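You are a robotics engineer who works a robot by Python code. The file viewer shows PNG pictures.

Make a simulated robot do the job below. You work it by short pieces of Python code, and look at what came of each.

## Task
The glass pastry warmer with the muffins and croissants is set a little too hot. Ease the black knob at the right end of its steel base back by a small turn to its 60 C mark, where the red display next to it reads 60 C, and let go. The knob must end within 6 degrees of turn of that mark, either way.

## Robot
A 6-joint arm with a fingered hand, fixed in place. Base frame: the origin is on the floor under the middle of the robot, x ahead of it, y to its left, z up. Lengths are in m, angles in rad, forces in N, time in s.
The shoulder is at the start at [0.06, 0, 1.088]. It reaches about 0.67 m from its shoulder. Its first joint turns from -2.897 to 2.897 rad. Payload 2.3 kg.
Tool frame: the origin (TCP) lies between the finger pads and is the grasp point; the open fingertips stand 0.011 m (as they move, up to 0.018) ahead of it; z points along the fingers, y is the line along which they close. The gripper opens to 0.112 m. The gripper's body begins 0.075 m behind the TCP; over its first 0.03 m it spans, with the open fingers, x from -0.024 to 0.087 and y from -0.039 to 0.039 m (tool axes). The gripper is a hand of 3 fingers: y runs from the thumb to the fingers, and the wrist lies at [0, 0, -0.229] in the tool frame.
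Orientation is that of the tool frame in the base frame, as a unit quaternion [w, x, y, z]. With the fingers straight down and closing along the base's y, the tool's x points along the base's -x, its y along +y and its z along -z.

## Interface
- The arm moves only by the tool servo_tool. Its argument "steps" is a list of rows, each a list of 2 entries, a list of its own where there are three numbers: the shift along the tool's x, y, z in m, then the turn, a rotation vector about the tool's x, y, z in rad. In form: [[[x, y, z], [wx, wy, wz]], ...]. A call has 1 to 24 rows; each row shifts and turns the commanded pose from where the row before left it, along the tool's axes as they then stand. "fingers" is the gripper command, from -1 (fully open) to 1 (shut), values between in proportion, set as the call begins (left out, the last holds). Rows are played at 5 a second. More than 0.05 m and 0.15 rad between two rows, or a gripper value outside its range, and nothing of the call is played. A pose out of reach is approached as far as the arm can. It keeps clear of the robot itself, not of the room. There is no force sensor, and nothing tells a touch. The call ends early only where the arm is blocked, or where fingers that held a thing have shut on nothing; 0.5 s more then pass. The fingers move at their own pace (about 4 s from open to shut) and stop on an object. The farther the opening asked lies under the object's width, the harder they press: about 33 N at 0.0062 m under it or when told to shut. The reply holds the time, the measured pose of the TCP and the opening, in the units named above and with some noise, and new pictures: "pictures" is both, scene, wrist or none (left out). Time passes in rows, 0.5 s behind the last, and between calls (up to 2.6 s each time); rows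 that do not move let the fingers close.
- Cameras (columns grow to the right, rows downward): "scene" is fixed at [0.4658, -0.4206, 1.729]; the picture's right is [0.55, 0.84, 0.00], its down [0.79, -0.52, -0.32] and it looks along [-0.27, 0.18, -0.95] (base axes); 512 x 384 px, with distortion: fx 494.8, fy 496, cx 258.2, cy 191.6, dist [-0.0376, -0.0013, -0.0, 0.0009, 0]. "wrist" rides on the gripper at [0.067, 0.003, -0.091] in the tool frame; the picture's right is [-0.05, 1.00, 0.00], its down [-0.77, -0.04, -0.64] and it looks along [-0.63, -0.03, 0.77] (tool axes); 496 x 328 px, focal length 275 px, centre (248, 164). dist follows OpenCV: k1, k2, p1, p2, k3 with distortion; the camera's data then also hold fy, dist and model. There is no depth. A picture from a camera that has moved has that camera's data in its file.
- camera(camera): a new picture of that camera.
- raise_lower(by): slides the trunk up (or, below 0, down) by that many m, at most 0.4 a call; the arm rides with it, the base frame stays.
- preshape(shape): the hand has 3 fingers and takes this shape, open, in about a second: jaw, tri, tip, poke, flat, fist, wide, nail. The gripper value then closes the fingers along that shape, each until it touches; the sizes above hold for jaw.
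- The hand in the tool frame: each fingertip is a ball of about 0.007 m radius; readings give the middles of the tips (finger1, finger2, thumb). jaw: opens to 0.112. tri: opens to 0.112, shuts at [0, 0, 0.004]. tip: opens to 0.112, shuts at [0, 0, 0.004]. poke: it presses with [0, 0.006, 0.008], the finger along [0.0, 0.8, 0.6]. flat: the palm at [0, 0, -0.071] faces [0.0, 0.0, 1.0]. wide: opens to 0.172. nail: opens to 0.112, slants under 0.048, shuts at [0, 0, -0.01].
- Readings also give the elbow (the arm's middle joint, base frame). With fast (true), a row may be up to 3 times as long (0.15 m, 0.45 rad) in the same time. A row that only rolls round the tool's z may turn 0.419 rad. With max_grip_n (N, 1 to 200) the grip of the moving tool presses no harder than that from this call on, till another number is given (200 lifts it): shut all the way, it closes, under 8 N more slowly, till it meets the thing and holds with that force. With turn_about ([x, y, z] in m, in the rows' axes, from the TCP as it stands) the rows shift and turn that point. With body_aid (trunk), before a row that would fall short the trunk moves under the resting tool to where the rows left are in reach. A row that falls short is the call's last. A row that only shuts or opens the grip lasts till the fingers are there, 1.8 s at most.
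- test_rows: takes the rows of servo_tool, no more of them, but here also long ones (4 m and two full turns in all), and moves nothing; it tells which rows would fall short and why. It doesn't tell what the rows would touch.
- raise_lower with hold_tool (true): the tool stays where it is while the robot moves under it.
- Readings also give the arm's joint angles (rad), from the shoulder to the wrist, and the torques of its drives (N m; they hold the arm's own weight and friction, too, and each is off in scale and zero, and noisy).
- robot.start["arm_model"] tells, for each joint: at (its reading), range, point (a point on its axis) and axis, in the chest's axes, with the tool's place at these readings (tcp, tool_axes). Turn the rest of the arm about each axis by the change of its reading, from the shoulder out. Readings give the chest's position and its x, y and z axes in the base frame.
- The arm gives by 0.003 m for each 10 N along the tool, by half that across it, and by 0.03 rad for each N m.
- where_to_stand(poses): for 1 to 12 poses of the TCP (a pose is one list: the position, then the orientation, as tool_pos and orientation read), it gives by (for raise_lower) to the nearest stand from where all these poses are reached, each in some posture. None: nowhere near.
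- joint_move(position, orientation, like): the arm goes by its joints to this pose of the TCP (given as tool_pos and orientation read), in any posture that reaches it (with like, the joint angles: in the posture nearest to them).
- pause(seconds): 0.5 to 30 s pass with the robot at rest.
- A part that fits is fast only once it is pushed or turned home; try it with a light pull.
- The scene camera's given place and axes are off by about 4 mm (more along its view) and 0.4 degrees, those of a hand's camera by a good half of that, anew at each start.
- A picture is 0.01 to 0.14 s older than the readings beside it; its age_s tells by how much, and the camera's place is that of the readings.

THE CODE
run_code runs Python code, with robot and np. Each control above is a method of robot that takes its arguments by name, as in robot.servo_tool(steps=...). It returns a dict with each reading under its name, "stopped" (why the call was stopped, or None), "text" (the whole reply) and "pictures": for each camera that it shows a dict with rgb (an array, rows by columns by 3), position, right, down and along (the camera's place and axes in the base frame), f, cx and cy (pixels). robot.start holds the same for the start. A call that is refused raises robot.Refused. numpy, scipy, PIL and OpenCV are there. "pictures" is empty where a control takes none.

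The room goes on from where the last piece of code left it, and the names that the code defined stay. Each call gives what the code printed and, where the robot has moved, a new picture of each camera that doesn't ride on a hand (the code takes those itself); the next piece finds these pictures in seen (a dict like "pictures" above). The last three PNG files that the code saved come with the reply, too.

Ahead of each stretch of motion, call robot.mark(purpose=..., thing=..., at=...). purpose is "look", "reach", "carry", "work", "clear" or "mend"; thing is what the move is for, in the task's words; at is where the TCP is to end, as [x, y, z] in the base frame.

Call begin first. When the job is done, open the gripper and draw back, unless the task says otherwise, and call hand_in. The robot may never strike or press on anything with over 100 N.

Request:
begin()

```text
The code runs in /workdir/runs/start0.
t: 0.0
tool_pos: [0.2444, -0.1643, 1.1354]
orientation: [0.001, 0.0, 1.0, 0.0]
width: 0.1122
shape: jaw
fingertips: [[0.0099, 0.0623, 0.0051], [-0.0099, 0.0617, 0.0049], [0.0001, -0.0639, 0.004]]
joint angles: [0.73, 0.047, 0.0, 1.435, -0.682, 2.039, -2.983]
joint torques: [-0.33, -3.19, 0.15, -2.22, 0.02, -0.04, -0.04]
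elbow: [0.0906, -0.0291, 1.3138]
trunk travel left (down, up): [-0.443, 0.147]
chest position: [-0.0013, 0.0002, 1.0873]
chest axes: [[1.0, 0.0, 0.0008], [0.0, 1.0, -0.0007], [-0.0008, 0.0007, 1.0]]
at 0 s; pictures: scene
```

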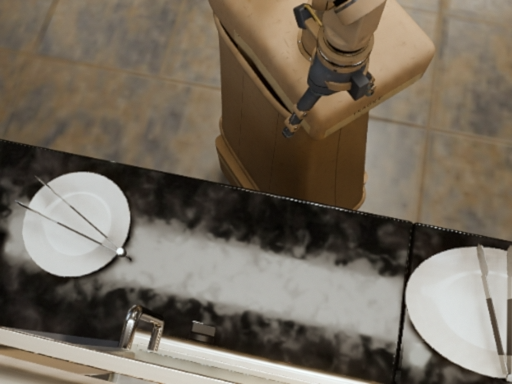

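```python
from PIL import Image
import json
print({k:v for k,v in robot.start.items() if k not in('pictures',)})
s=robot.camera(camera='scene'); w=robot.camera(camera='wrist')
for r in (s,w):
    for k,p in r['pictures'].items():
        print(k,{a:b for a,b in p.items() if a!='rgb'})
        Image.fromarray(p['rgb']).resize((p['rgb'].shape[1]*2,p['rgb'].shape[0]*2),Image.LANCZOS).save(k+'.png')
```

```text
{'stopped': None, 'text': 't: 0.0\ntool_pos: [0.2444, -0.1643, 1.1354]\norientation: [0.001, 0.0, 1.0, 0.0]\nwidth: 0.1122\nshape: jaw\nfingertips: [[0.0099, 0.0623, 0.0051], [-0.0099, 0.0617, 0.0049], [0.0001, -0.0639, 0.004]]\njoint angles: [0.73, 0.047, 0.0, 1.435, -0.682, 2.039, -2.983]\njoint torques: [-0.33, -3.19, 0.15, -2.22, 0.02, -0.04, -0.04]\nelbow: [0.0906, -0.0291, 1.3138]\ntrunk travel left (down, up): [-0.443, 0.147]\nchest position: [-0.0013, 0.0002, 1.0873]\nchest axes: [[1.0, 0.0, 0.0008], [0.0, 1.0, -0.0007], [-0.0008, 0.0007, 1.0]]', 't': 0.0, 'tool_pos': [0.2444, -0.1643, 1.1354], 'orientation': [0.001, 0.0, 1.0, 0.0], 'width': 0.1122, 'shape': 'jaw', 'fingertips': [[0.0099, 0.0623, 0.0051], [-0.0099, 0.0617, 0.0049], [0.0001, -0.0639, 0.004]], 'joint angles': [0.73, 0.047, 0.0, 1.435, -0.682, 2.039, -2.983], 'joint torques': [-0.33, -3.19, 0.15, -2.22, 0.02, -0.04, -0.04], 'elbow': [0.0906, -0.0291, 1.3138], 'trunk travel left (down, up)': [-0.443, 0.147], 'chest position': [-0.0013, 0.0002, 1.0873], 'chest axes': [[1.0, 0.0, 0.0008], [0.0, 1.0, -0.0007], [-0.0008, 0.0007, 1.0]], 'arm_model': {'at': [0.73025, 0.04765, 0.0, 1.43484, -0.68207, 2.03837, -2.98277], 'range': [[-2.86234, 2.86234], [-1.46608, 2.05949], [0.0, 0.0], [0.03491, 2.56563], [-2.86234, 2.86234], [-2.86234, 2.86234], [-3.00197, 3.00197]], 'point': [[0.0608, -0.0007, -0.1412],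 [0.0609, -0.0008, 0.0001], [0.0634, -0.003, 0.0686], [0.0915, -0.0282, 0.2271], [0.1397, -0.0714, 0.2629], [0.2463, -0.1668, 0.2754], [0.2463, -0.1668, 0.2054]], 'axis': [[-0.0008, 0.0007, -1.0], [0.6671, 0.745, 0.0], [0.0, 0.0, 0.0], [0.6671, 0.745, 0.0], [0.7421, -0.6646, 0.0871], [0.855, 0.1366, -0.5002], [-0.0002, 0.0008, -1.0]], 'slides': [False, False, False, False, False, False, False], 'tcp': [0.2463, -0.1666, 0.0467], 'tool_axes': [[-1.0, 0.0008, 0.0002], [0.0008, 1.0, 0.0008], [-0.0002, 0.0008, -1.0]]}}
scene {'position': array([ 0.4658, -0.4206,  1.729 ]), 'right': array([0.5474, 0.8369, 0.    ]), 'down': array([ 0.7922, -0.5181, -0.3225]), 'along': array([-0.2699,  0.1765, -0.9466]), 'f': 494.8, 'cx': 258.2, 'cy': 191.6, 'fy': 496.0, 'dist': array([-0.0376, -0.0013, -0.    ,  0.0009,  0.    ]), 'model': 'radial', 'age_s': 0.053}
wrist {'position': array([ 0.1779, -0.1609,  1.2261]), 'right': array([ 0.0474,  0.9989, -0.0016]), 'down': array([ 0.7697, -0.0354,  0.6374]), 'along': array([ 0.6366, -0.0315, -0.7705]), 'f': 275.3, 'cx': 248.0, 'cy': 164.0, 'age_s': 0.054}
at 0 s; pictures: scene.png, wrist.png
```

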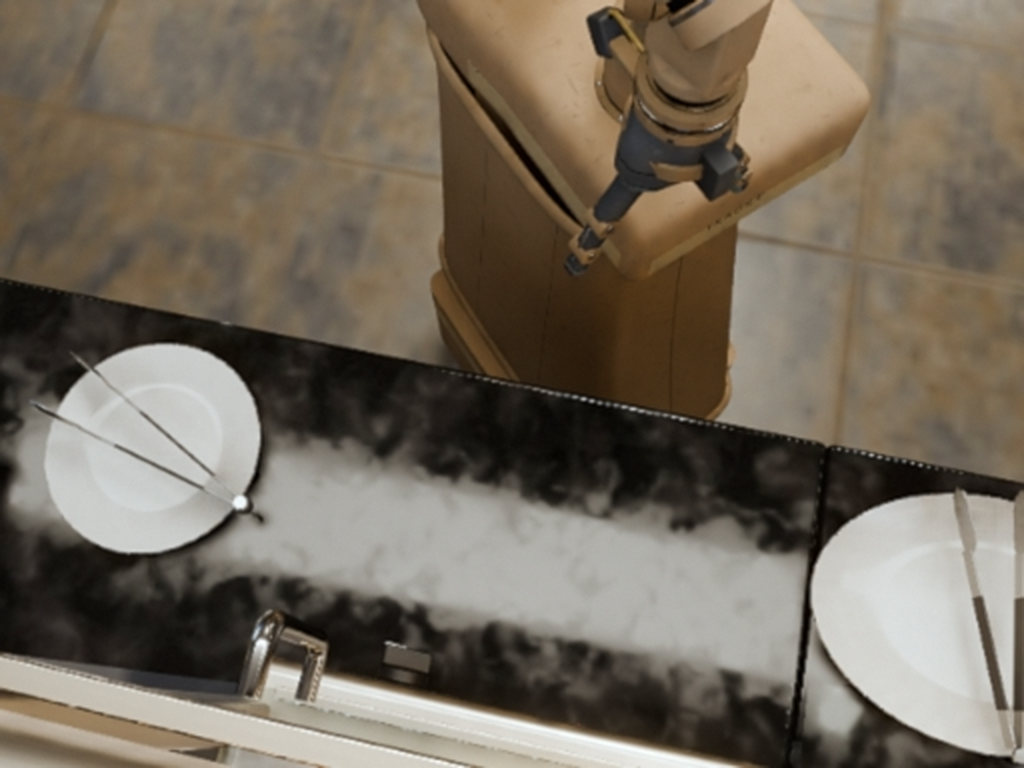

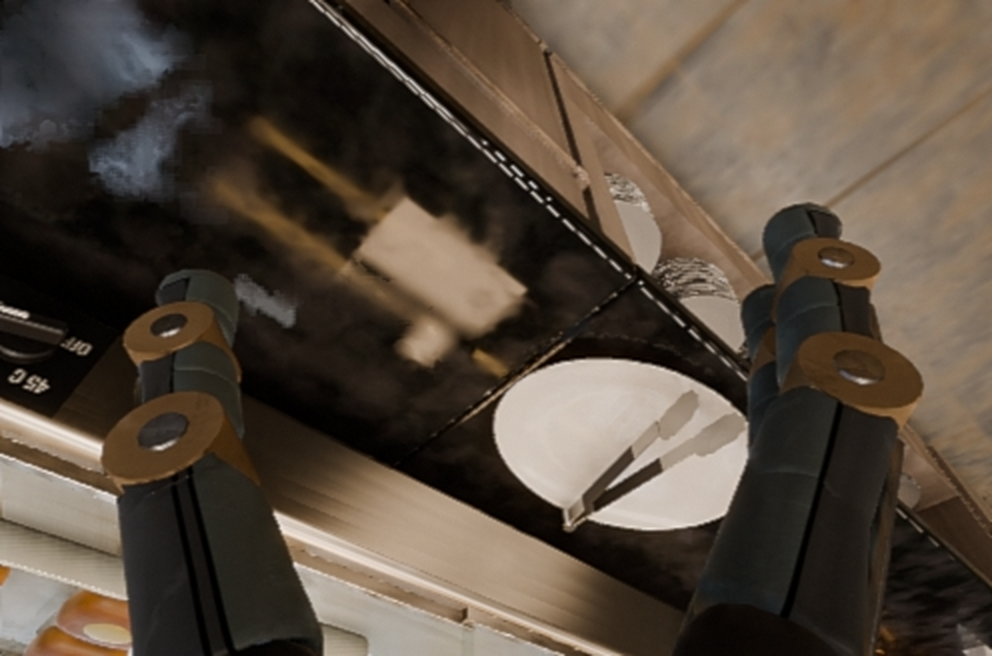

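```python
import cv2
from scipy.spatial.transform import Rotation as Rot
S0=s['pictures']['scene']; W0=w['pictures']['wrist']
def ray(p,u,v):
    K=np.array([[p['f'],0,p['cx']],[0,p.get('fy',p['f']),p['cy']],[0,0,1.]])
    d=np.array(p.get('dist',np.zeros(5)),float)
    x,y=cv2.undistortPoints(np.array([[[u,v]]],float),K,d)[0,0]
    r=x*p['right']+y*p['down']+p['along']
    return np.array(p['position']),r/np.linalg.norm(r)
def tri(rays):
    A=np.zeros((3,3));b=np.zeros(3)
    for o,d in rays:
        M=np.eye(3)-np.outer(d,d);A+=M;b+=M@o
    x=np.linalg.solve(A,b)
    return x,[float(np.linalg.norm(np.cross(x-o,d))) for o,d in rays]
def onz(p,u,v,z):
    o,d=ray(p,u,v);return o+d*(z-o[2])/d[2]
def proj(p,X):
    q=np.array(X)-p['position'];x=q@p['right']/(q@p['along']);y=q@p['down']/(q@p['along'])
    k=p.get('dist',np.zeros(5));r2=x*x+y*y;m=1+k[0]*r2+k[1]*r2*r2
    return np.array([p['cx']+p['f']*x*m,p['cy']+p.get('fy',p['f'])*y*m])
def crop(p,box,sc,name,gamma=1.0,rot=False):
    a=(255*(p['rgb']/255.)**gamma).astype(np.uint8)
    im=Image.fromarray(a).crop(box);im=im.resize((im.width*sc,im.height*sc),Image.BICUBIC)
    if rot: im=im.rotate(180)
    im.save(name)
crop(S0,(110,290,260,384),7,'a.png',0.6)
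crop(W0,(0,120,100,230),8,'b.png',0.6)
print('knob',tri([ray(S0,204,325),ray(W0,8,160)]))
print('seam at edge',tri([ray(S0,414,223),ray(W0,318,139)]))
print('plate tongs hinge',tri([ray(S0,507,378),ray(W0,285,261)]))
```

```text
knob (array([ 0.37728638, -0.46343054,  0.96308746]), [0.002918647007452903, 0.0029186470074528616])
seam at edge (array([ 0.42417852, -0.06287492,  0.87492653]), [0.002364116513637046, 0.002364116513637006])
plate tongs hinge (array([ 0.70396505, -0.10968   ,  0.91144093]), [0.0008147083199447835, 0.0008147083199448312])
at 0 s; pictures: a.png, b.png
```

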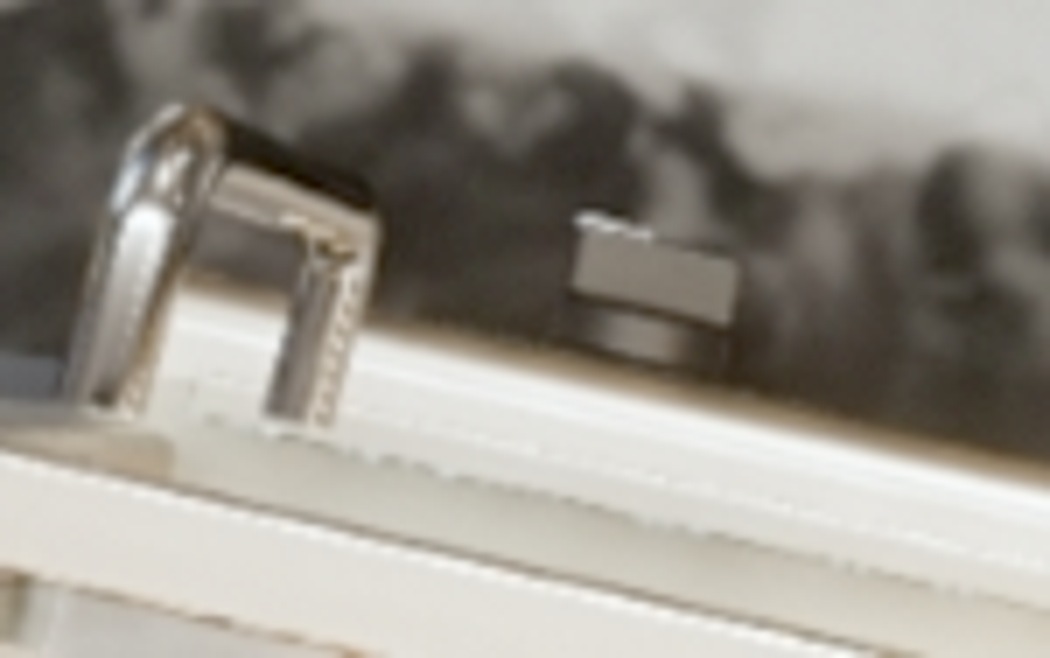

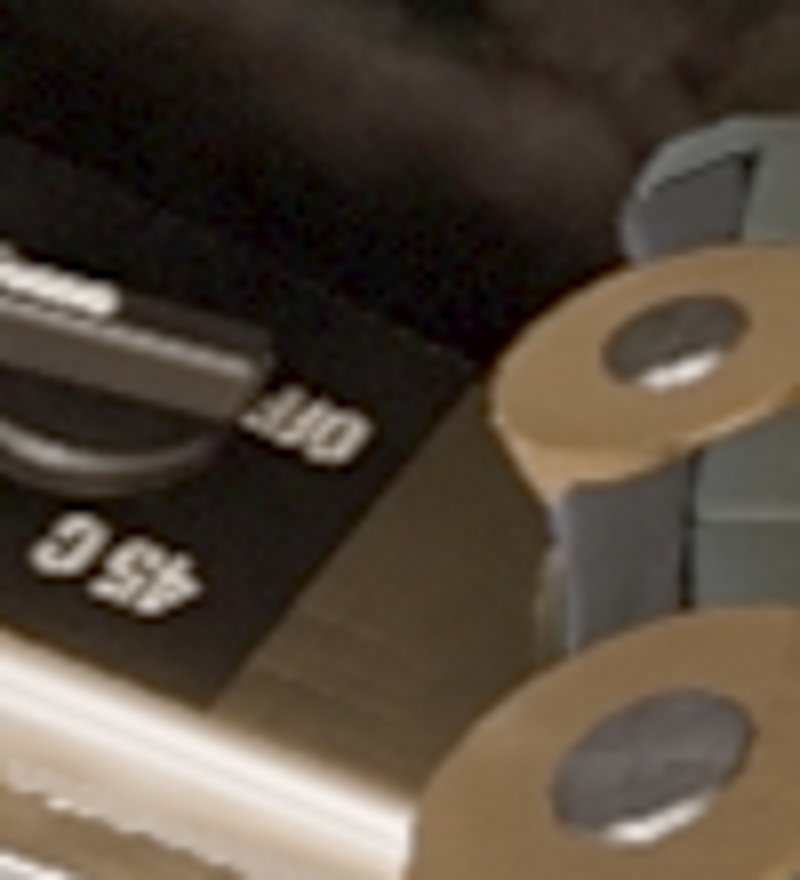

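```python
for z in (0.875,0.89):
    a=onz(S0,0,139.5,z);b=onz(S0,414,223,z);d=b-a;print(a,b,np.degrees(np.arctan2(d[1],d[0])))
    a=onz(W0,156,0,z);b=onz(W0,318,139,z);d=b-a;print(a,b,np.degrees(np.arctan2(d[1],d[0])))
for z in (0.99,1.01):
    a=onz(S0,110+190/7,290+278/7,z);b=onz(S0,110+1045/7,290+478/7,z);d=b-a;print('base',a,b,np.degrees(np.arctan2(d[1],d[0])))
    a=onz(W0,0,199,z);b=onz(W0,300,327,z);d=b-a;print('base',a,b,np.degrees(np.arctan2(d[1],d[0])))
print('bar tail top',tri([ray(S0,110+740/7,290+260/7),ray(W0,262/8,120+368/8)]))
print('white inner end',tri([ray(S0,110+655/7,290+235/7),ray(W0,120/8,120+300/8)]))
for uv in [(580,228),(740,260),(572,288),(730,326),(560,335),(722,372)]:
    print(onz(S0,110+uv[0]/7,290+uv[1]/7,0.96))
```

```text
[-0.13645649 -0.61778978  0.875     ] [ 0.42456959 -0.06038303  0.875     ] 44.81458711213645
[ 0.22744633 -0.26602326  0.875     ] [ 0.42307837 -0.0652854   0.875     ] 45.73801236219304
[-0.12587822 -0.61432626  0.89      ] [ 0.42529378 -0.06671003  0.89      ] 44.814587112136444
[ 0.22532957 -0.2615321   0.89      ] [ 0.41260365 -0.06937033  0.89      ] 45.73801236219304
base [ 0.33551631 -0.54505549  0.99      ] [ 0.46483751 -0.41822346  0.99      ] 44.443245662352346
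base [ 0.41528067 -0.48204171  0.99      ] [ 0.83881882 -0.07915077  0.99      ] 43.56884124612556
base [ 0.33904225 -0.54168728  1.01      ] [ 0.46486355 -0.41828778  1.01      ] 44.44324566235233
base [ 0.39517219 -0.45483784  1.01      ] [ 0.78283247 -0.08607574  1.01      ] 43.56884124612555
bar tail top (array([ 0.3914961 , -0.44848907,  0.95584827]), [0.0004217355468506281, 0.0004217355468504992])
white inner end (array([ 0.37659653, -0.46154186,  0.95685335]), [0.00020280121371284802, 0.00020280121371300314])
[ 0.36702795 -0.47408027  0.96      ]
[ 0.39157542 -0.44861392  0.96      ]
[ 0.37684458 -0.48196738  0.96      ]
[ 0.40205963 -0.45761524  0.96      ]
[ 0.38379836 -0.48912476  0.96      ]
[ 0.40918127 -0.46401798  0.96      ]
at 0 s; pictures: none, as the robot has not moved
```

```python
a=np.radians(44.7); T=np.array([np.cos(a),np.sin(a),0]); N=np.array([np.sin(a),-np.cos(a),0]); U=np.array([0,0,1.]); RT=-T
K0=np.array([0.3790,-0.4610,0.952])
def rect(p,C,name,hw=0.15,hh=0.08,res=0.0003,gamma=0.7):
    xs=np.arange(-hw,hw,res);ys=np.arange(hh,-hh,-res)
    X=C+xs[None,:,None]*RT+ys[:,None,None]*U
    q=X-p['position'];zz=q@p['along'];x=q@p['right']/zz;y=q@p['down']/zz
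    im=cv2.remap(p['rgb'],(p['cx']+p['f']*x).astype(np.float32),(p['cy']+p.get('fy',p['f'])*y).astype(np.float32),cv2.INTER_CUBIC)
    im=(255*(im/255.)**gamma).astype(np.uint8)
    if name: Image.fromarray(im).save(name)
    return im
rect(W0,K0+0.024*N,'a.png',hw=0.2,res=0.0004)
AM=robot.start['arm_model']
def fk(q,chest=np.array([-0.0013,0.0002,1.0873])):
    R=np.eye(3);p=np.zeros(3);pts=[]
    for i in range(7):
        ax=np.array(AM['axis'][i]);pt=np.array(AM['point'][i])
        pts.append(R@pt+p+chest)
        if np.linalg.norm(ax)<.5: continue
        Ri=Rot.from_rotvec(ax/np.linalg.norm(ax)*(q[i]-AM['at'][i])).as_matrix()
        p=p+R@(pt-Ri@pt);R=R@Ri
    return R@np.array(AM['tcp'])+p+chest,R@np.array(AM['tool_axes']).T,np.array(pts)
def q2R(q): return Rot.from_quat([q[1],q[2],q[3],q[0]]).as_matrix()
def R2q(R): x=Rot.from_matrix(R).as_quat(); return [float(x[3]),float(x[0]),float(x[1]),float(x[2])]
def pose(roll,pitch=0,yaw=0):
    # roll: tool x clockwise from up as seen by the robot; pitch: fingers down; yaw: fingers to the right
    R=np.column_stack([U,np.cross(N,U),N])
    R=Rot.from_rotvec(N*np.radians(roll)).as_matrix()@R
    R=Rot.from_rotvec(T*np.radians(pitch)).as_matrix()@R
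    return Rot.from_rotvec(-U*np.radians(yaw)).as_matrix()@R
print(pose(90,20,0).T, RT)
def rows_from(P,Rs):
    out=[]
    for i in range(1,len(P)):
        out.append([(Rs[i-1].T@(P[i]-P[i-1])).tolist(),Rot.from_matrix(Rs[i-1].T@Rs[i]).as_rotvec().tolist()])
    return out
def line(p0,R0,p1,R1,n,smooth=True):
    rv=Rot.from_matrix(R0.T@R1).as_rotvec()
    ss=np.linspace(0,1,n+1)
    if smooth: ss=0.5*ss+0.5*(3*ss**2-2*ss**3)
    return [p0+(p1-p0)*x for x in ss],[R0@Rot.from_rotvec(rv*x).as_matrix() for x in ss]
from scipy.optimize import least_squares
def ik(p,R,q0,chest=np.array([-0.0013,0.0002,1.0873])):
    def f(q):
        a,b,_=fk(q,chest);return np.r_[a-p,0.2*Rot.from_matrix(b.T@R).as_rotvec(),1e-4*(q-q0)]
    r=least_squares(f,q0);return r.x,np.linalg.norm(r.fun[:6])
def follow(P,Rs,q,chest=np.array([-0.0013,0.0002,1.0873]),every=2):
    for i,(p,R) in enumerate(zip(P,Rs)):
        q,e=ik(p,R,q,chest)
        if i%every==0 or i==len(P)-1: print(i,q.round(2),round(e,4),fk(q,chest)[2][3:,2].round(3))
    return q
p0=np.array(robot.start['tool_pos']);R0=q2R(robot.start['orientation'])
p1=K0-0.10*N+0.02*T+0.05*U;R1=pose(90,15,20)
P,Rs=line(p0,R0,p1,R1,16)
q=follow(P,Rs,np.array(AM['at']))
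P2,Rs2=line(p1,R1,K0+0.003*N,pose(95,15,0),8);q=follow(P2,Rs2,q)
P3,Rs3=line(P2[-1],Rs2[-1],P2[-1],Rot.from_rotvec(-N*0.9).as_matrix()@Rs2[-1],8);q=follow(P3,Rs3,q)
print(robot.test_rows(steps=rows_from(P,Rs))['text'])
```

```text
[[-7.10799474e-01 -7.03394703e-01  1.48999203e-16]
 [-2.40575157e-01  2.43107738e-01 -9.39692621e-01]
 [ 6.60974812e-01 -6.67933020e-01 -3.42020143e-01]] [-0.71079947 -0.7033947  -0.        ]
0 [ 0.73  0.04 -0.    1.44 -0.68  2.04 -2.98] 0.0 [1.315 1.351 1.364 1.294]
2 [ 0.7   0.01 -0.    1.53 -0.64  1.82 -2.88] 0.0 [1.316 1.348 1.351 1.282]
4 [ 0.67 -0.03 -0.    1.68 -0.61  1.51 -2.73] 0.0 [1.317 1.341 1.329 1.261]
6 [ 0.65 -0.05 -0.    1.87 -0.63  1.14 -2.53] 0.0 [1.317 1.33  1.295 1.232]
8 [ 0.65 -0.03  0.    2.06 -0.82  0.75 -2.18] 0.0 [1.317 1.314 1.25  1.194]
10 [ 0.66  0.07  0.    2.21 -1.52  0.49 -1.41] 0.0 [1.313 1.292 1.197 1.152]
12 [ 0.7   0.25  0.    2.3  -2.45  0.66 -0.63] 0.0 [1.302 1.263 1.144 1.109]
14 [ 0.75  0.45 -0.    2.29 -2.89  0.99 -0.44] 0.0 [1.28  1.229 1.096 1.071]
16 [ 0.8   0.62 -0.    2.24 -3.1   1.23 -0.45] 0.0 [1.256 1.199 1.061 1.043]
0 [ 0.8   0.62 -0.    2.24 -3.1   1.23 -0.45] 0.0 [1.256 1.199 1.061 1.043]
2 [ 0.87  0.69 -0.    2.14 -3.24  1.18 -0.38] 0.0 [1.244 1.189 1.052 1.033]
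4 [ 0.96  0.81 -0.    1.96 -3.43  1.1  -0.26] 0.0 [1.223 1.171 1.037 1.019]
6 [ 1.03  0.94 -0.    1.74 -3.63  1.   -0.1 ] 0.0 [1.198 1.151 1.022 1.004]
8 [ 1.07  1.04 -0.    1.55 -3.77  0.92  0.05] 0.0 [1.176 1.134 1.011 0.993]
0 [ 1.07  1.04 -0.    1.55 -3.77  0.92  0.05] 0.0 [1.176 1.134 1.011 0.993]
2 [ 1.04  1.04 -0.    1.57 -3.66  0.93 -0.2 ] 0.0 [1.177 1.134 1.01  0.992]
4 [ 1.    1.05 -0.    1.59 -3.52  0.97 -0.57] 0.0 [1.176 1.131 1.005 0.989]
6 [ 0.96  1.07 -0.    1.59 -3.42  1.05 -0.93] 0.0 [1.17  1.124 0.997 0.983]
8 [ 0.94  1.1  -0.    1.58 -3.37  1.11 -1.16] 0.0 [1.165 1.118 0.989 0.978]
would fall short: row 15, 16 (row 15: joint 4 at its end (1 is at the shoulder); short by 0.013 m and 0.07 rad; another posture of the arm reaches the last pose; with body_aid the robot looks for a place from which the rows are in reach)
fingertips at the last pose, as now bent (base frame): [[0.31, -0.372, 0.94], [0.328, -0.363, 0.94], [0.332, -0.396, 1.061]]
at 0 s; pictures: scene, a.png
```

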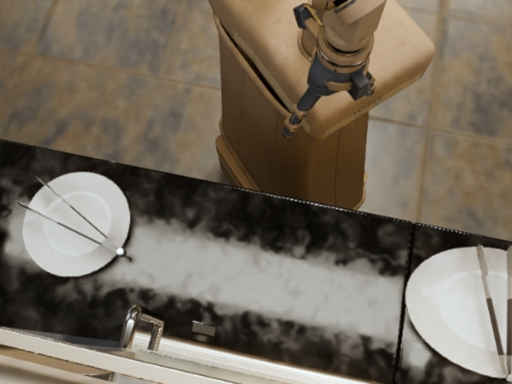

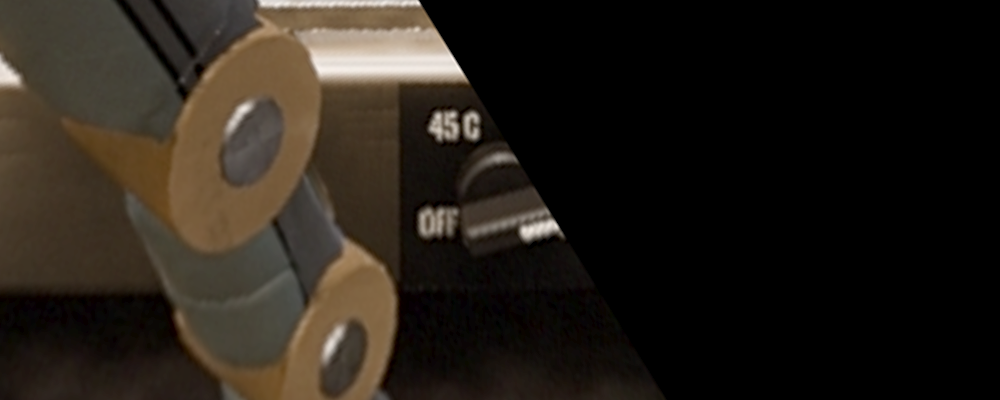

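```python
K0=np.array([0.3785,-0.4615,0.956])
lo=np.array(AM['range'])[:,0];hi=np.array(AM['range'])[:,1]
CH=np.array([-0.0013,0.0002,1.0873])
def wrap(q): return (q+np.pi)%(2*np.pi)-np.pi
def sols(p,R,ch):
    out=[]
    for j4 in (-2.2,-0.7,0.7,2.2):
        for j5 in (-1,1):
            q,e=ik(p,R,np.array([0.9,0.8,0,1.8,j4,j5,0.]),ch);q=wrap(q)
            if e<1e-3 and 0<q[3]<2.6 and abs(q[0])<2 and not any(np.abs(q-o).max()<0.05 for o in out): out.append(q)
    return out
for dz in (0.1,0,-0.15,-0.3,-0.4):
  for pitch in (0,15):
    for roll in (77,):
        ch=CH+[0,0,dz]
        for q in sols(K0,pose(roll,pitch),ch):
            q2=q.copy()
            for t_ in np.linspace(0,0.7,5)[1:]: q2,e=ik(K0,Rot.from_rotvec(-N*t_).as_matrix()@pose(roll,pitch),q2,ch)
            q3=q.copy()
            for t_ in np.linspace(0,1,5)[1:]: q3,e=ik(K0+t_*(-0.1*N+0.03*U),pose(roll,pitch),q3,ch)
            print(dz,pitch,roll,'pre',q3.round(2),'grasp',q.round(2),'end',q2.round(2))
```

```text
0.1 0 77 pre [ 1.2   1.39  0.    1.83  2.06  2.02 -0.93] grasp [ 1.08  1.66  0.    1.07  2.43  1.39 -0.5 ] end [ 1.08  1.66  0.    1.07  2.43  1.39 -1.2 ]
0.1 0 77 pre [ 1.2   1.39 -0.    1.83  0.26 -2.02 -2.73] grasp [ 1.08  1.66  0.    1.07  0.08 -1.39 -2.85] end [ 1.08  1.66  0.    1.07  0.08 -1.39 -3.55]
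0.1 15 77 pre [ 1.19  1.14 -0.    2.    2.28  1.56 -0.68] grasp [ 1.08  1.41  0.    1.31  2.5   1.06 -0.36] end [ 0.97  1.44 -0.    1.32  2.82  1.17 -1.26]
0.1 15 77 pre [ 1.19  1.14 -0.    2.    0.06 -1.56 -2.91] grasp [ 1.08  1.41  0.    1.31 -0.07 -1.06 -2.93] end [ 0.97  1.44  0.    1.32  0.31 -1.17 -3.76]
0 0 77 pre [ 1.2   0.95  0.    2.14  2.14  1.85 -0.79] grasp [ 1.08  1.22  0.    1.51  2.43  1.39 -0.5 ] end [ 1.08  1.22  0.    1.51  2.43  1.39 -1.2 ]
0 0 77 pre [ 1.2   0.95  0.    2.14  0.17 -1.85 -2.76] grasp [ 1.08  1.22  0.    1.51  0.08 -1.39 -2.85] end [ 1.08  1.22 -0.    1.51  0.08 -1.39 -3.55]
0 15 77 pre [ 1.19  0.7   0.    2.2   2.35  1.28 -0.48] grasp [ 1.08  1.02  0.    1.58  2.5   0.93 -0.27] end [ 0.97  1.05  0.    1.62  2.85  1.05 -1.22]
0 15 77 pre [ 1.19  0.7  -0.    2.2  -0.08 -1.28 -2.91] grasp [ 1.08  1.02  0.    1.58 -0.15 -0.93 -2.92] end [ 0.97  1.05  0.    1.62  0.27 -1.05 -3.8 ]
-0.15 0 77 pre [ 1.2   0.32 -0.    2.23  2.32  1.22 -0.3 ] grasp [ 1.08  0.71  0.    1.68  2.48  1.01 -0.24] end [ 1.08  0.71  0.    1.68  2.48  1.01 -0.94]
-0.15 0 77 pre [ 1.2   0.32  0.    2.23 -0.15 -1.22 -2.77] grasp [ 1.08  0.71  0.    1.68 -0.12 -1.01 -2.84] end [ 1.08  0.71 -0.    1.68 -0.12 -1.01 -3.54]
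-0.15 15 77 pre [ 1.19  0.17 -0.    2.09  2.18  0.65  0.21] grasp [1.08 0.6  0.   1.57 2.29 0.49 0.25] end [ 0.97  0.59  0.    1.65  2.99  0.55 -1.07]
-0.3 0 77 pre [1.2  0.01 0.   1.84 1.99 0.57 0.57] grasp [1.08 0.45 0.   1.38 2.16 0.45 0.49] end [ 1.08  0.44 -0.    1.38  2.16  0.45 -0.21]
-0.3 15 77 pre [ 1.19  0.04 -0.    1.52 -2.04 -0.55 -1.1 ] grasp [ 1.08  0.5   0.    1.02 -2.29 -0.49 -0.86] end [ 0.97  0.44 -0.    1.18 -3.06 -0.17 -0.94]
-0.3 15 77 pre [ 1.19  0.04 -0.    1.53  0.82  0.55  1.76] grasp [1.08 0.5  0.   1.02 0.6  0.49 2.03] end [0.97 0.44 0.   1.19 0.   0.17 2.11]
-0.4 0 77 pre [ 1.2   0.06  0.    1.31 -1.87 -0.53 -1.19] grasp [ 1.08  0.54  0.    0.75 -2.2  -0.47 -0.89] end [ 1.08  0.54 -0.    0.75 -2.2  -0.47 -1.59]
-0.4 0 77 pre [1.2  0.06 0.   1.31 1.01 0.53 1.68] grasp [1.08 0.54 0.   0.75 0.71 0.47 2.01] end [ 1.08  0.54 -0.    0.75  0.71  0.47  1.31]
at 0 s; pictures: none, as the robot has not moved
```

```python
camp=R0.T@(W0['position']-p0); camR=R0.T@np.column_stack([W0['right'],W0['down'],W0['along']])
def cam_at(p,R):
    M=R@camR;return dict(position=p+R@camp,right=M[:,0],down=M[:,1],along=M[:,2],f=275.3,cx=248.,cy=164.)
def loc(p): d=np.array(p)-K0;return np.array([d@RT,d@N,d[2]]).round(4)
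q0=np.array(AM['at'])
for (n_,t_,u_,roll,pitch,yaw) in [(-0.10,0.0,0.05,70,12,15),(-0.10,-0.02,0.05,65,10,10),(-0.10,-0.02,0.05,55,5,5)]:
    p1=K0+n_*N+t_*T+u_*U;R1=pose(roll,pitch,yaw);c=cam_at(p1,R1)
    print('cam',loc(c['position']),[proj(c,K0+0.024*N+r*RT+u*U).round() for r,u in [(-0.04,0),(0,0),(0.05,0),(0.08,0.02),(0.1,0)]])
    q1,e=ik(p1,R1,np.array([1.2,0.95,0,2.14,2.14,1.85,-0.79]));print(q1.round(2),e)
    for x in np.linspace(0,1,9):
        p,R,pts=fk(q0+(q1-q0)*x);print('  ',p.round(3),loc(p),R[:,2].round(2),'wrist',loc(pts[5]))
```

```text
cam [ 0.0394 -0.1983  0.0879] [array([252., 139.]), array([264.,  95.]), array([280.,  32.]), array([267., -20.]), array([300., -44.])]
[ 0.96  0.64 -0.    2.26  2.87  1.33 -0.75] 1.5895795060583424e-07
   [ 0.245 -0.166  1.134] [-0.1127 -0.3037  0.178 ] [-0.  0. -1.] wrist [-0.1125 -0.3035  0.4067]
   [ 0.299 -0.105  1.112] [-0.1939 -0.3094  0.1561] [ 0.19  0.36 -0.92] wrist [-0.1062 -0.2812  0.3654]
   [ 0.353 -0.063  1.123] [-0.2621 -0.3013  0.1666] [ 0.4   0.61 -0.68] wrist [-0.0986 -0.266   0.3226]
   [ 0.405 -0.058  1.151] [-0.3027 -0.2682  0.1953] [ 0.63  0.68 -0.37] wrist [-0.0903 -0.2583  0.2794]
   [ 0.447 -0.097  1.177] [-0.3052 -0.2107  0.2214] [ 0.84  0.54 -0.07] wrist [-0.0819 -0.2577  0.2371]
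   [ 0.467 -0.173  1.181] [-0.266  -0.1428  0.2248] [0.97 0.21 0.12] wrist [-0.074  -0.2639  0.1967]
   [ 0.453 -0.265  1.15 ] [-0.1912 -0.0873  0.1942] [ 0.97 -0.21  0.15] wrist [-0.0671 -0.2762  0.1594]
   [ 0.399 -0.346  1.087] [-0.0957 -0.0679  0.1312] [ 0.8  -0.6   0.02] wrist [-0.0616 -0.2939  0.1262]
   [ 0.308 -0.39   1.006] [ 0.   -0.1   0.05] [ 0.48 -0.85 -0.21] wrist [-0.0579 -0.3161  0.0977]
cam [ 0.0658 -0.1945  0.0903] [array([245., 147.]), array([261., 108.]), array([284.,  51.]), array([277.,  -1.]), array([312., -20.])]
[ 1.12  0.68  0.    2.24  2.58  1.4  -0.8 ] 1.0852994018313934e-07
   [ 0.245 -0.166  1.134] [-0.1127 -0.3037  0.178 ] [-0.  0. -1.] wrist [-0.1125 -0.3035  0.4067]
   [ 0.291 -0.114  1.109] [-0.1822 -0.3081  0.1529] [ 0.17  0.34 -0.93] wrist [-0.1008 -0.2799  0.3648]
   [ 0.34  -0.079  1.112] [-0.2413 -0.2989  0.156 ] [ 0.37  0.58 -0.72] wrist [-0.087  -0.2641  0.3211]
   [ 0.388 -0.077  1.132] [-0.2773 -0.2669  0.1762] [ 0.6   0.66 -0.44] wrist [-0.0723 -0.2563  0.2769]
   [ 0.427 -0.113  1.153] [-0.2793 -0.2132  0.1969] [ 0.82  0.55 -0.16] wrist [-0.0577 -0.2564  0.2336]
   [ 0.445 -0.184  1.157] [-0.2424 -0.1499  0.2008] [0.97 0.26 0.04] wrist [-0.0444 -0.2639  0.1921]
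   [ 0.432 -0.273  1.133] [-0.1706 -0.0967  0.1769] [ 0.98 -0.14  0.1 ] wrist [-0.033  -0.2779  0.1537]
   [ 0.38  -0.354  1.08 ] [-0.0767 -0.075   0.1236] [ 0.85 -0.53  0.02] wrist [-0.0245 -0.2976  0.1194]
   [ 0.294 -0.404  1.006] [ 0.02 -0.1   0.05] [ 0.56 -0.81 -0.17] wrist [-0.0191 -0.3218  0.0898]
cam [ 0.0684 -0.192   0.093 ] [array([244., 141.]), array([267., 106.]), array([303.,  55.]), array([308.,   2.]), array([348.,  -9.])]
[ 1.2   0.78  0.    2.2   2.34  1.59 -1.03] 4.6791035613047705e-08
   [ 0.245 -0.166  1.134] [-0.1127 -0.3037  0.178 ] [-0.  0. -1.] wrist [-0.1125 -0.3035  0.4067]
   [ 0.285 -0.117  1.106] [-0.1759 -0.31    0.15  ] [ 0.14  0.34 -0.93] wrist [-0.098  -0.2773  0.3626]
   [ 0.329 -0.084  1.105] [-0.2304 -0.3032  0.1487] [ 0.33  0.59 -0.73] wrist [-0.0809 -0.2599  0.3163]
   [ 0.373 -0.08   1.12 ] [-0.2645 -0.2745  0.1644] [ 0.56  0.69 -0.46] wrist [-0.0626 -0.2516  0.2693]
   [ 0.411 -0.114  1.138] [-0.268  -0.2243  0.182 ] [ 0.78  0.6  -0.18] wrist [-0.0447 -0.2522  0.223 ]
   [ 0.431 -0.18   1.142] [-0.2351 -0.1634  0.1862] [0.94 0.33 0.03] wrist [-0.0285 -0.2612  0.1788]
   [ 0.421 -0.265  1.122] [-0.168  -0.1098  0.166 ] [ 0.99 -0.05  0.12] wrist [-0.015  -0.2775  0.1379]
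   [ 0.375 -0.348  1.074] [-0.0773 -0.0835  0.1184] [ 0.89 -0.45  0.08] wrist [-0.0053 -0.2999  0.1014]
   [ 0.294 -0.404  1.006] [ 0.02 -0.1   0.05] [ 0.64 -0.77 -0.09] wrist [ 1.00e-04 -3.27e-01  7.01e-02]
at 0 s; pictures: none, as the robot has not moved
```

```python
p1=K0-0.11*N+0.03*RT+0.05*U;R1=pose(68,8,12)
q1,e=ik(p1,R1,np.array([1.2,0.95,0,2.14,2.14,1.85,-0.79]));print(q1.round(2),e)
q1[2]=0
robot.mark(purpose='reach',thing='black knob of the pastry warmer',at=p1.tolist())
r=robot.joint_move(position=p1.tolist(),orientation=R2q(R1),like=q1.tolist())
print(r['text'])
w=robot.camera(camera='wrist');W1=w['pictures']['wrist']
crop(W1,(0,0,496,328),2,'w.png',0.8)
rect(W1,K0+0.024*N,'a.png')
```

```text
[ 1.14  0.71 -0.    2.27  2.56  1.51 -0.8 ] 9.398875990804712e-08
t: 4.1
tool_pos: [0.2807, -0.4044, 1.0069]
orientation: [0.064, -0.347, 0.67, -0.654]
width: 0.1122
shape: jaw
fingertips: [[0.0098, 0.0634, 0.0047], [-0.0105, 0.0634, 0.0044], [0.0003, -0.0637, 0.0029]]
joint angles: [1.141, 0.714, 0.0, 2.267, 2.548, 1.515, -0.799]
joint torques: [-0.57, -5.14, 0.16, -1.39, 0.07, 0.4, -0.05]
elbow: [0.1333, -0.1578, 1.2401]
trunk travel left (down, up): [-0.443, 0.147]
chest position: [-0.0014, 0.0013, 1.0871]
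chest axes: [[1.0, 0.0, 0.0008], [0.0, 1.0, -0.0002], [-0.0008, 0.0002, 1.0]]
at 4 s; pictures: scene, w.png, a.png
```

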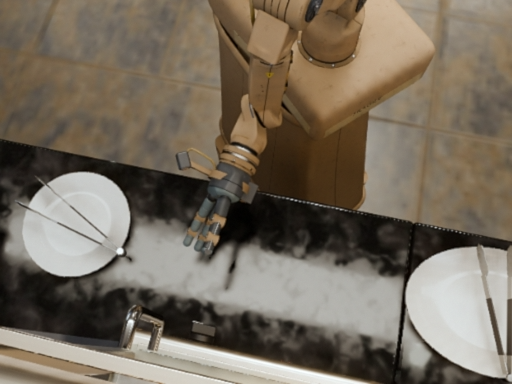

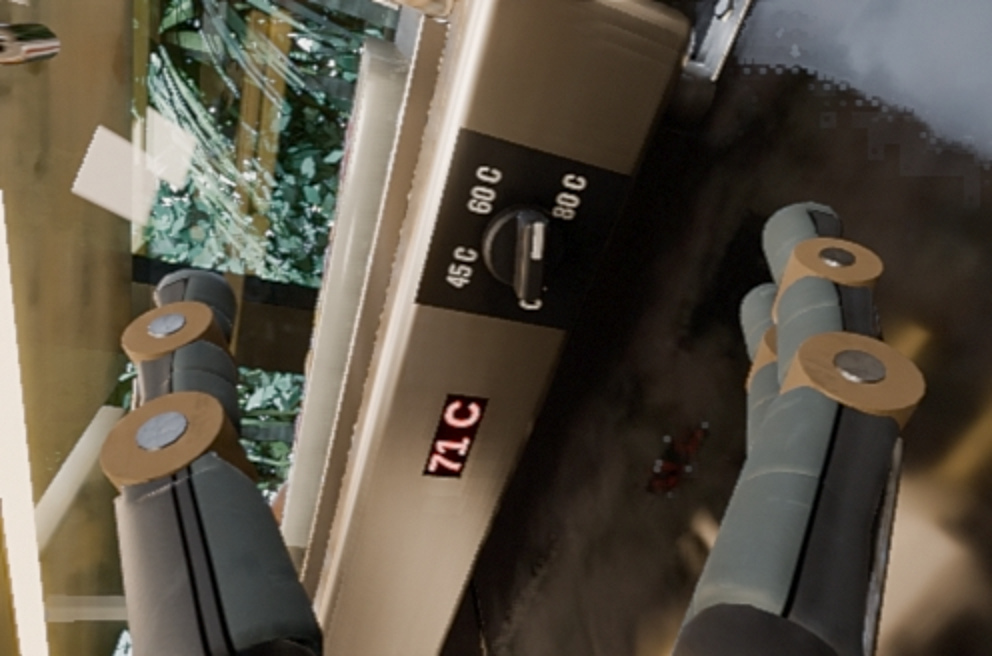

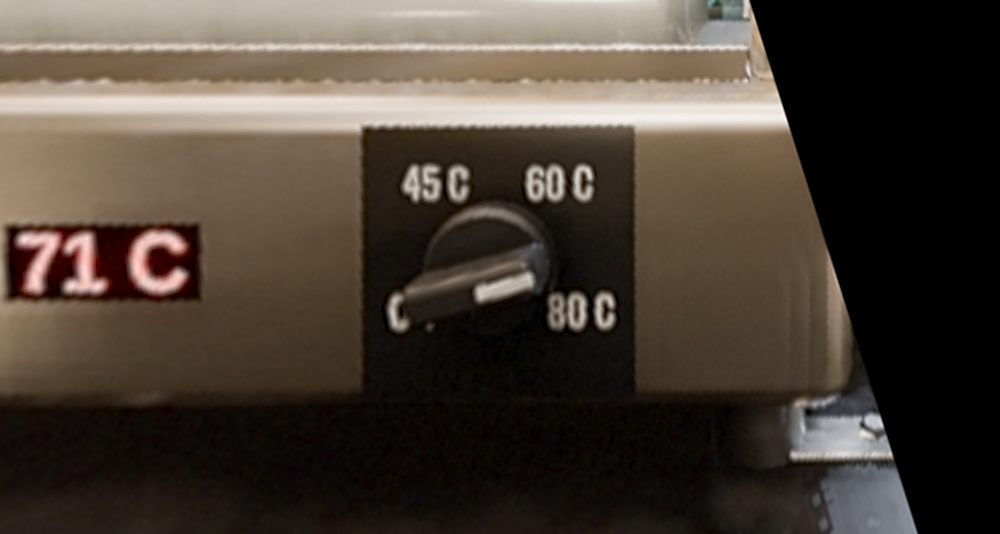

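```python
ims=[robot.camera(camera='wrist')['pictures']['wrist'] for _ in range(4)]
print([i['position'] for i in ims])
def avg(ims):
    p=dict(ims[0]);p['rgb']=np.mean([i['rgb'] for i in ims],0).round().astype(np.uint8)
    for k in('position','right','down','along'):p[k]=np.mean([i[k] for i in ims],0)
    return p
W1=avg(ims)
crop(W1,(200,55,320,175),8,'a.png',0.6)
S1=avg([robot.camera(camera='scene')['pictures']['scene'] for _ in range(4)])
crop(S1,(180,310,230,350),18,'b.png',0.6)
```

```text
[array([ 0.1807, -0.3651,  1.0406]), array([ 0.1807, -0.3651,  1.0406]), array([ 0.1807, -0.3651,  1.0406]), array([ 0.1807, -0.3651,  1.0406])]
at 4 s; pictures: a.png, b.png
```

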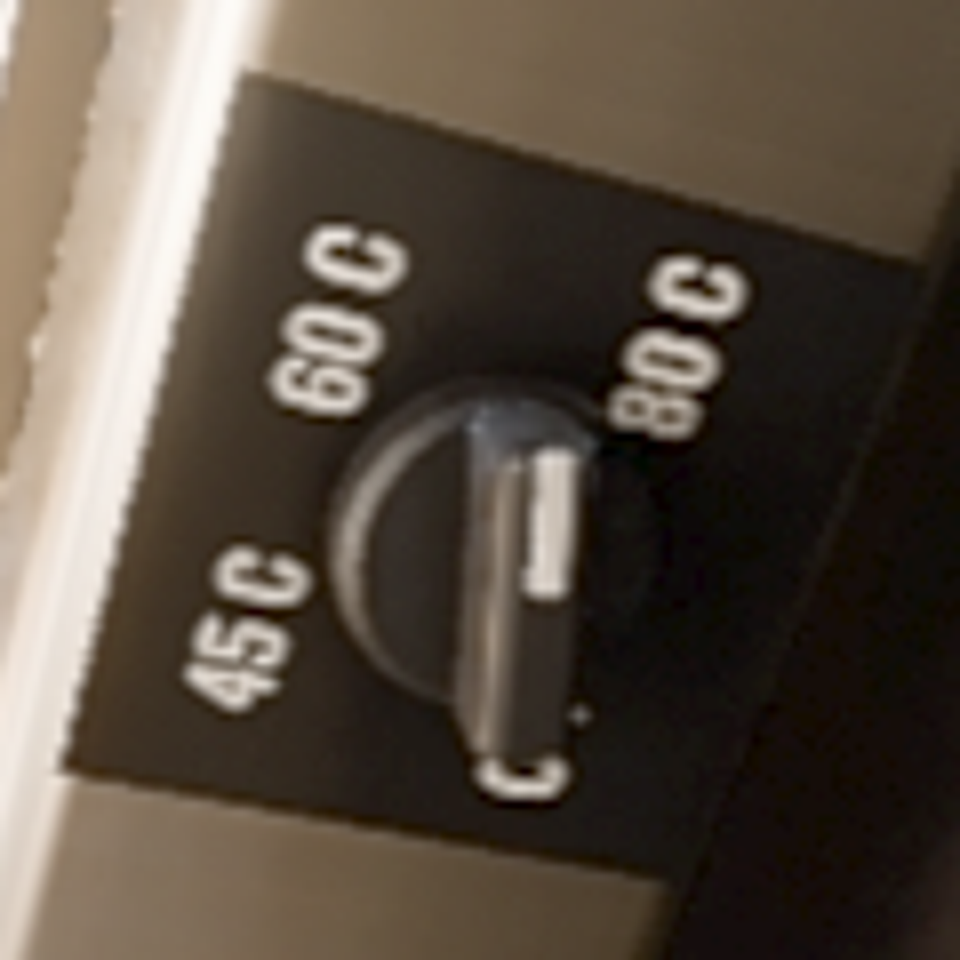

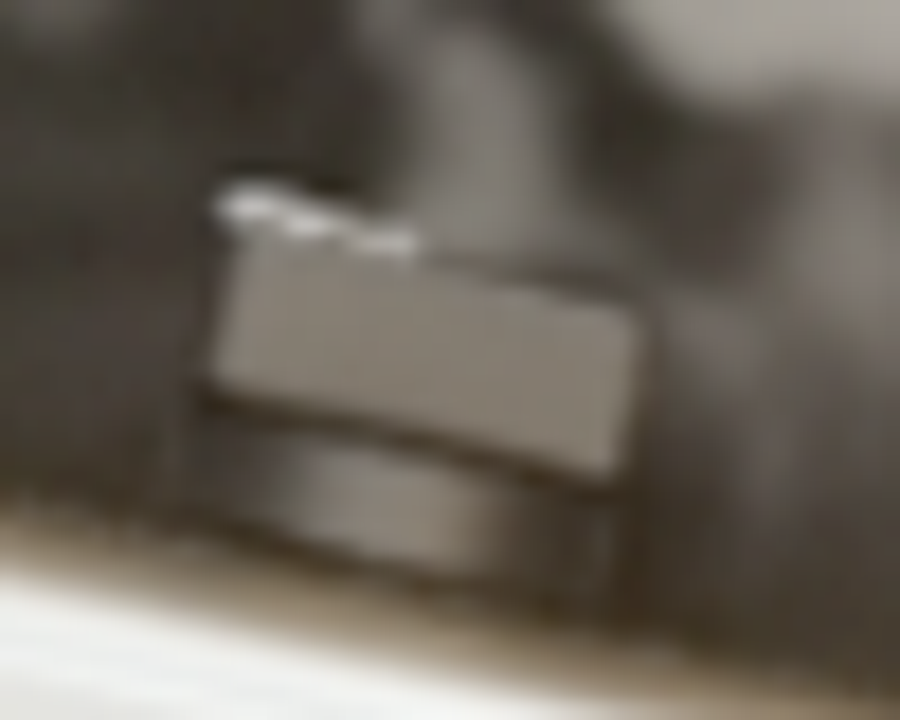

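```python
w1=lambda X,Y:ray(W1,200+X/8,55+Y/8); w0=lambda X,Y:ray(W0,X/8,120+Y/8); s1=lambda X,Y:ray(S1,180+X/18,310+Y/18)
def show(n,rs):
    x,e=tri(rs);print(n,loc(x),np.round(e,4));return x
c45=show('45C',[w1(250,628),w0(115,567)])
show('C of 45',[w1(262,578),w0(68,547)])
show('O of OFF',[w1(523,772),w0(342,440)])
ptl=show('panel top left',[w1(62,770),w0(207,712)])
show('panel bottom left',[w1(675,885),w0(484,368)])
show('white inner ww',[w1(544,599),w0(120,302)])
show('white inner ws',[w1(544,599),s1(422,243)])
show('white inner all',[w1(544,599),s1(422,243),w0(120,302)])
show('white outer ws',[w1(556,449),s1(215,198)])
show('tail top',[w1(495,755),s1(642,305),w0(262,370)])
def onplane(r,n):
    o,d=r;return o+d*(((K0+n*N)-o)@N)/(d@N)
for n in (0.024,0.027):
    print(n)
    for name,xy in dict(c45=(250,628),c60=(339,320),c80=(679,347),tl=(62,770),tr=(243,68),bl=(675,885),br=(928,268)).items(): print(' ',name,loc(onplane(w1(*xy),n)))
for name,xy in dict(wi=(544,599),wo=(556,449),tail=(527,760),e1=(495,745),e2=(517,470),b1=(560,745),b2=(585,470)).items(): print(' ',name,loc(onplane(w1(*xy),0.0)))
for xy in [(215,198),(422,243),(642,305),(205,385),(620,485),(190,500),(610,620)]:
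    o,d=s1(*xy);print(loc(o+d*(0.958-o[2])/d[2]))
# counter height from the display and its mirror image
d1=onplane(ray(W1,228,218),0.025);d2=onplane(ray(W1,339,229),0.025);print(loc(d1),loc(d2),(d1[2]+d2[2])/2)
```

```text
45C [-0.0195  0.0262  0.0244] [0.0008 0.0008]
C of 45 [-0.013   0.0256  0.0248] [0.0008 0.0008]
O of OFF [-0.0316  0.027  -0.015 ] [0.0004 0.0004]
panel top left [-0.0422  0.026   0.0412] [0.0005 0.0005]
panel bottom left [-0.0417  0.0232 -0.0392] [0.0001 0.0001]
white inner ww [ 0.0012 -0.0022  0.0018] [0.0001 0.0001]
white inner ws [ 0.0011 -0.0014  0.0014] [0.0003 0.0003]
white inner all [ 0.0012 -0.0015  0.0014] [0.0004 0.0002 0.0002]
white outer ws [ 0.0177 -0.0013  0.0058] [0.001 0.001]
tail top [-0.0184 -0.0003  0.0001] [0.0001 0.0006 0.0006]
0.024
  c45 [-0.0193  0.024   0.0242]
  c60 [0.0178 0.024  0.0246]
  c80 [ 0.0243  0.024  -0.014 ]
  tl [-0.0416  0.024   0.0411]
  tr [0.0401 0.024  0.0416]
  bl [-0.0421  0.024  -0.0397]
  br [ 0.04    0.024  -0.0392]
0.027
  c45 [-0.0204  0.027   0.0235]
  c60 [0.0171 0.027  0.0238]
  c80 [ 0.0237  0.027  -0.0152]
  tl [-0.0431  0.027   0.0406]
  tr [0.0396 0.027  0.0411]
  bl [-0.0436  0.027  -0.0413]
  br [ 0.0396  0.027  -0.0408]
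  wi [0.0003 0.     0.0007]
  wo [ 0.0162 -0.      0.0051]
  tail [-0.0183  0.     -0.0039]
  e1 [-0.0173 -0.      0.0003]
  e2 [ 0.0132 -0.      0.0084]
  b1 [-0.0158  0.     -0.007 ]
  b2 [ 0.0148 -0.      0.0013]
[ 0.0192 -0.0012  0.002 ]
[ 0.0013 -0.0013  0.002 ]
[-0.018  -0.0003  0.002 ]
[0.0162 0.0138 0.002 ]
[-0.0197  0.0142  0.002 ]
[0.0152 0.023  0.002 ]
[-0.0214  0.0249  0.002 ]
[-0.1192  0.025  -0.0002] [-0.1177  0.025  -0.148 ] 0.8819256615244115
at 4 s; pictures: none, as the robot has not moved
```

```python
KC=K0-0.0007*RT+0.001*U
def cur(r):
    return np.array(r['tool_pos']),q2R(r['orientation'])
pc,Rc=cur(r)
print(loc(pc),loc(p1),Rot.from_matrix(Rc.T@R1).as_rotvec())
p2=KC-0.032*N;R2=pose(75)
P,Rs=line(pc,Rc,p2,R2,13)
rows=rows_from(P,Rs);tr=robot.test_rows(steps=rows);print(tr['text'])
if 'would fall short' not in tr['text']:
    robot.mark(purpose='reach',thing='black knob of the pastry warmer',at=p2.tolist())
    r=robot.servo_tool(steps=rows,fingers=0.52,pictures='both');print(r['text'])
    W2=r['pictures']['wrist'];crop(W2,(0,0,496,328),2,'w.png',0.7);crop(r['pictures']['scene'],(150,240,270,360),8,'b.png',0.6)
    print(loc(r['tool_pos']))
```

```text
[ 0.0294 -0.1094  0.0509] [ 0.03 -0.11  0.05] [-0.00345007  0.00362923 -0.00299837]
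every row is in reach
fingertips at the last pose, as now bent (base frame): [[0.339, -0.46, 0.898], [0.353, -0.446, 0.893], [0.369, -0.429, 1.018]]
t: 7.1
tool_pos: [0.3558, -0.438, 0.956]
orientation: [-0.178, 0.352, -0.614, 0.684]
width: 0.0271
shape: jaw
fingertips: [[0.0101, 0.0195, 0.0057], [-0.0108, 0.02, 0.0054], [0.0004, -0.0208, 0.0024]]
joint angles: [1.11, 1.161, 0.0, 1.712, 2.354, 1.567, -0.642]
joint torques: [-0.43, -6.26, 0.14, -1.48, 0.11, 0.46, -0.03]
elbow: [0.1565, -0.1979, 1.151]
joints allow a turn about the tool's z of: [3.491, -2.269]
trunk travel left (down, up): [-0.443, 0.147]
chest position: [-0.0013, 0.0011, 1.0871]
chest axes: [[1.0, 0.0, 0.0007], [0.0, 1.0, 0.0], [-0.0007, 0.0, 1.0]]
[-0.0004 -0.0327  0.    ]
at 7 s; pictures: scene, w.png, b.png
```

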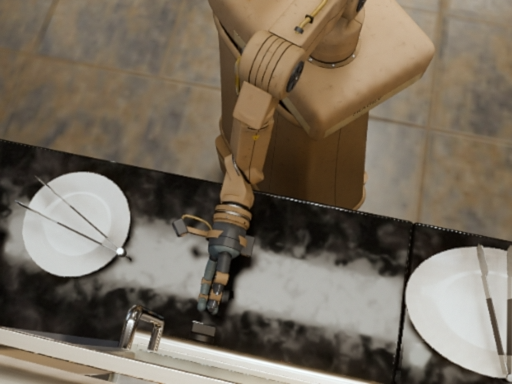

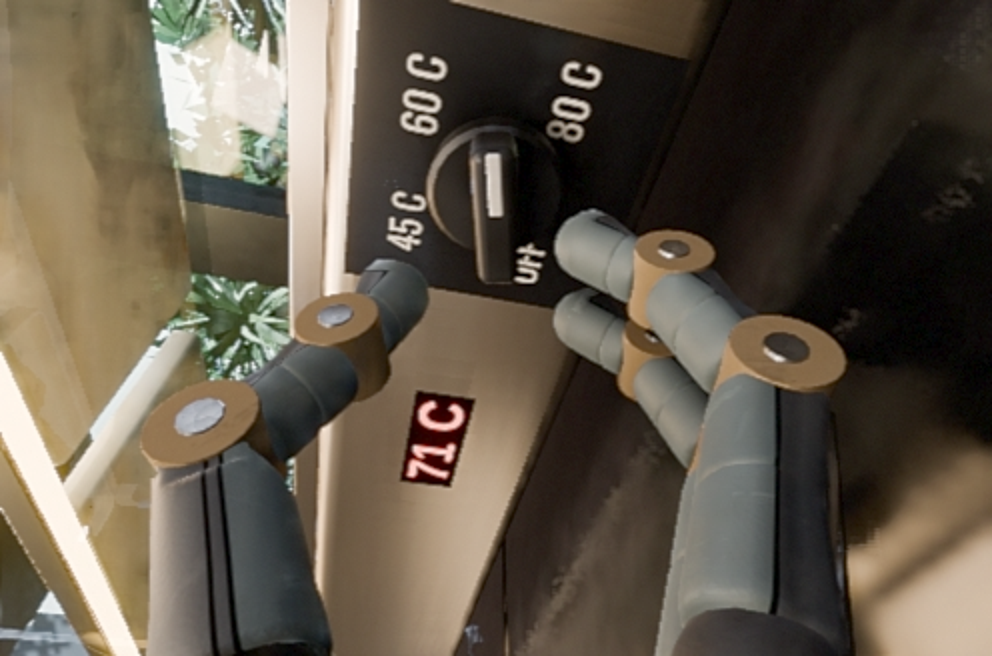

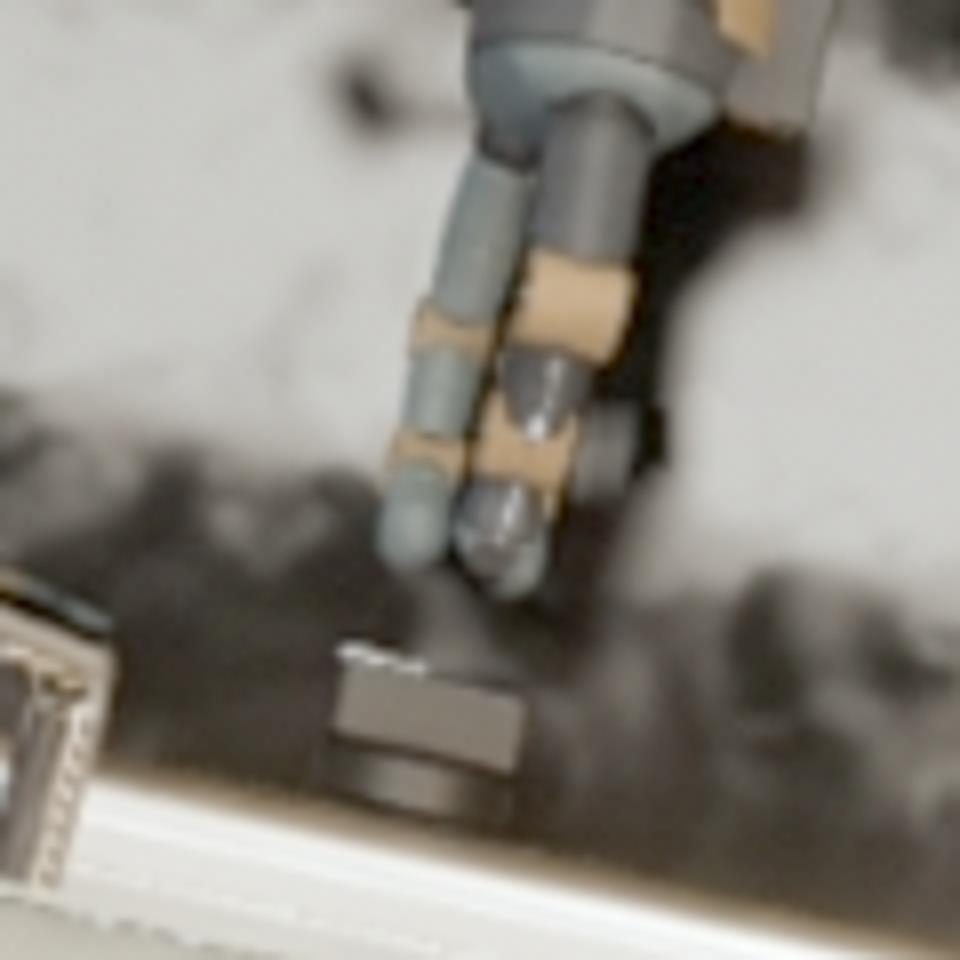

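```python
def rect(p,C,name,hw=0.15,hh=0.08,res=0.0003,gamma=0.7):
    xs=np.arange(-hw,hw,res);ys=np.arange(hh,-hh,-res)
    X=C+xs[None,:,None]*RT+ys[:,None,None]*U
    q=X-p['position'];zz=q@p['along'];x=q@p['right']/zz;y=q@p['down']/zz
    im=cv2.remap(p['rgb'],(p['cx']-.5+p['f']*x).astype(np.float32),(p['cy']-.5+p.get('fy',p['f'])*y).astype(np.float32),cv2.INTER_CUBIC)
    im=(255*(im/255.)**gamma).astype(np.uint8)
    if name: Image.fromarray(im).save(name)
    return im
W2=avg([robot.camera(camera='wrist')['pictures']['wrist'] for _ in range(4)])
A=rect(W2,K0+0.0255*N,'a.png',0.05,0.05,0.0001,0.6)
B=rect(W2,K0-0.0013*N,'b.png',0.05,0.05,0.0001,0.6)
w2=lambda X,Y:ray(W2,X/2,Y/2)
show('white inner',[w1(544,599),s1(422,243),w0(120,302),w2(496,217)])
show('white inner w only',[w1(544,599),w0(120,302),w2(496,217)])
show('45',[w1(250,628),w0(115,567),w2(406,220)])
pc,Rc=cur(r);print(Rot.from_matrix(Rc.T@R2).as_rotvec())
```

```text
white inner [ 0.0013 -0.0012  0.0011] [0.0006 0.0001 0.0001 0.0006]
white inner w only [ 0.0013 -0.0009  0.001 ] [0.0007 0.0002 0.0005]
45 [-0.0195  0.0268  0.0241] [0.001  0.0008 0.0003]
[ 0.0026235  -0.0044983   0.00415818]
at 7 s; pictures: a.png, b.png
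```

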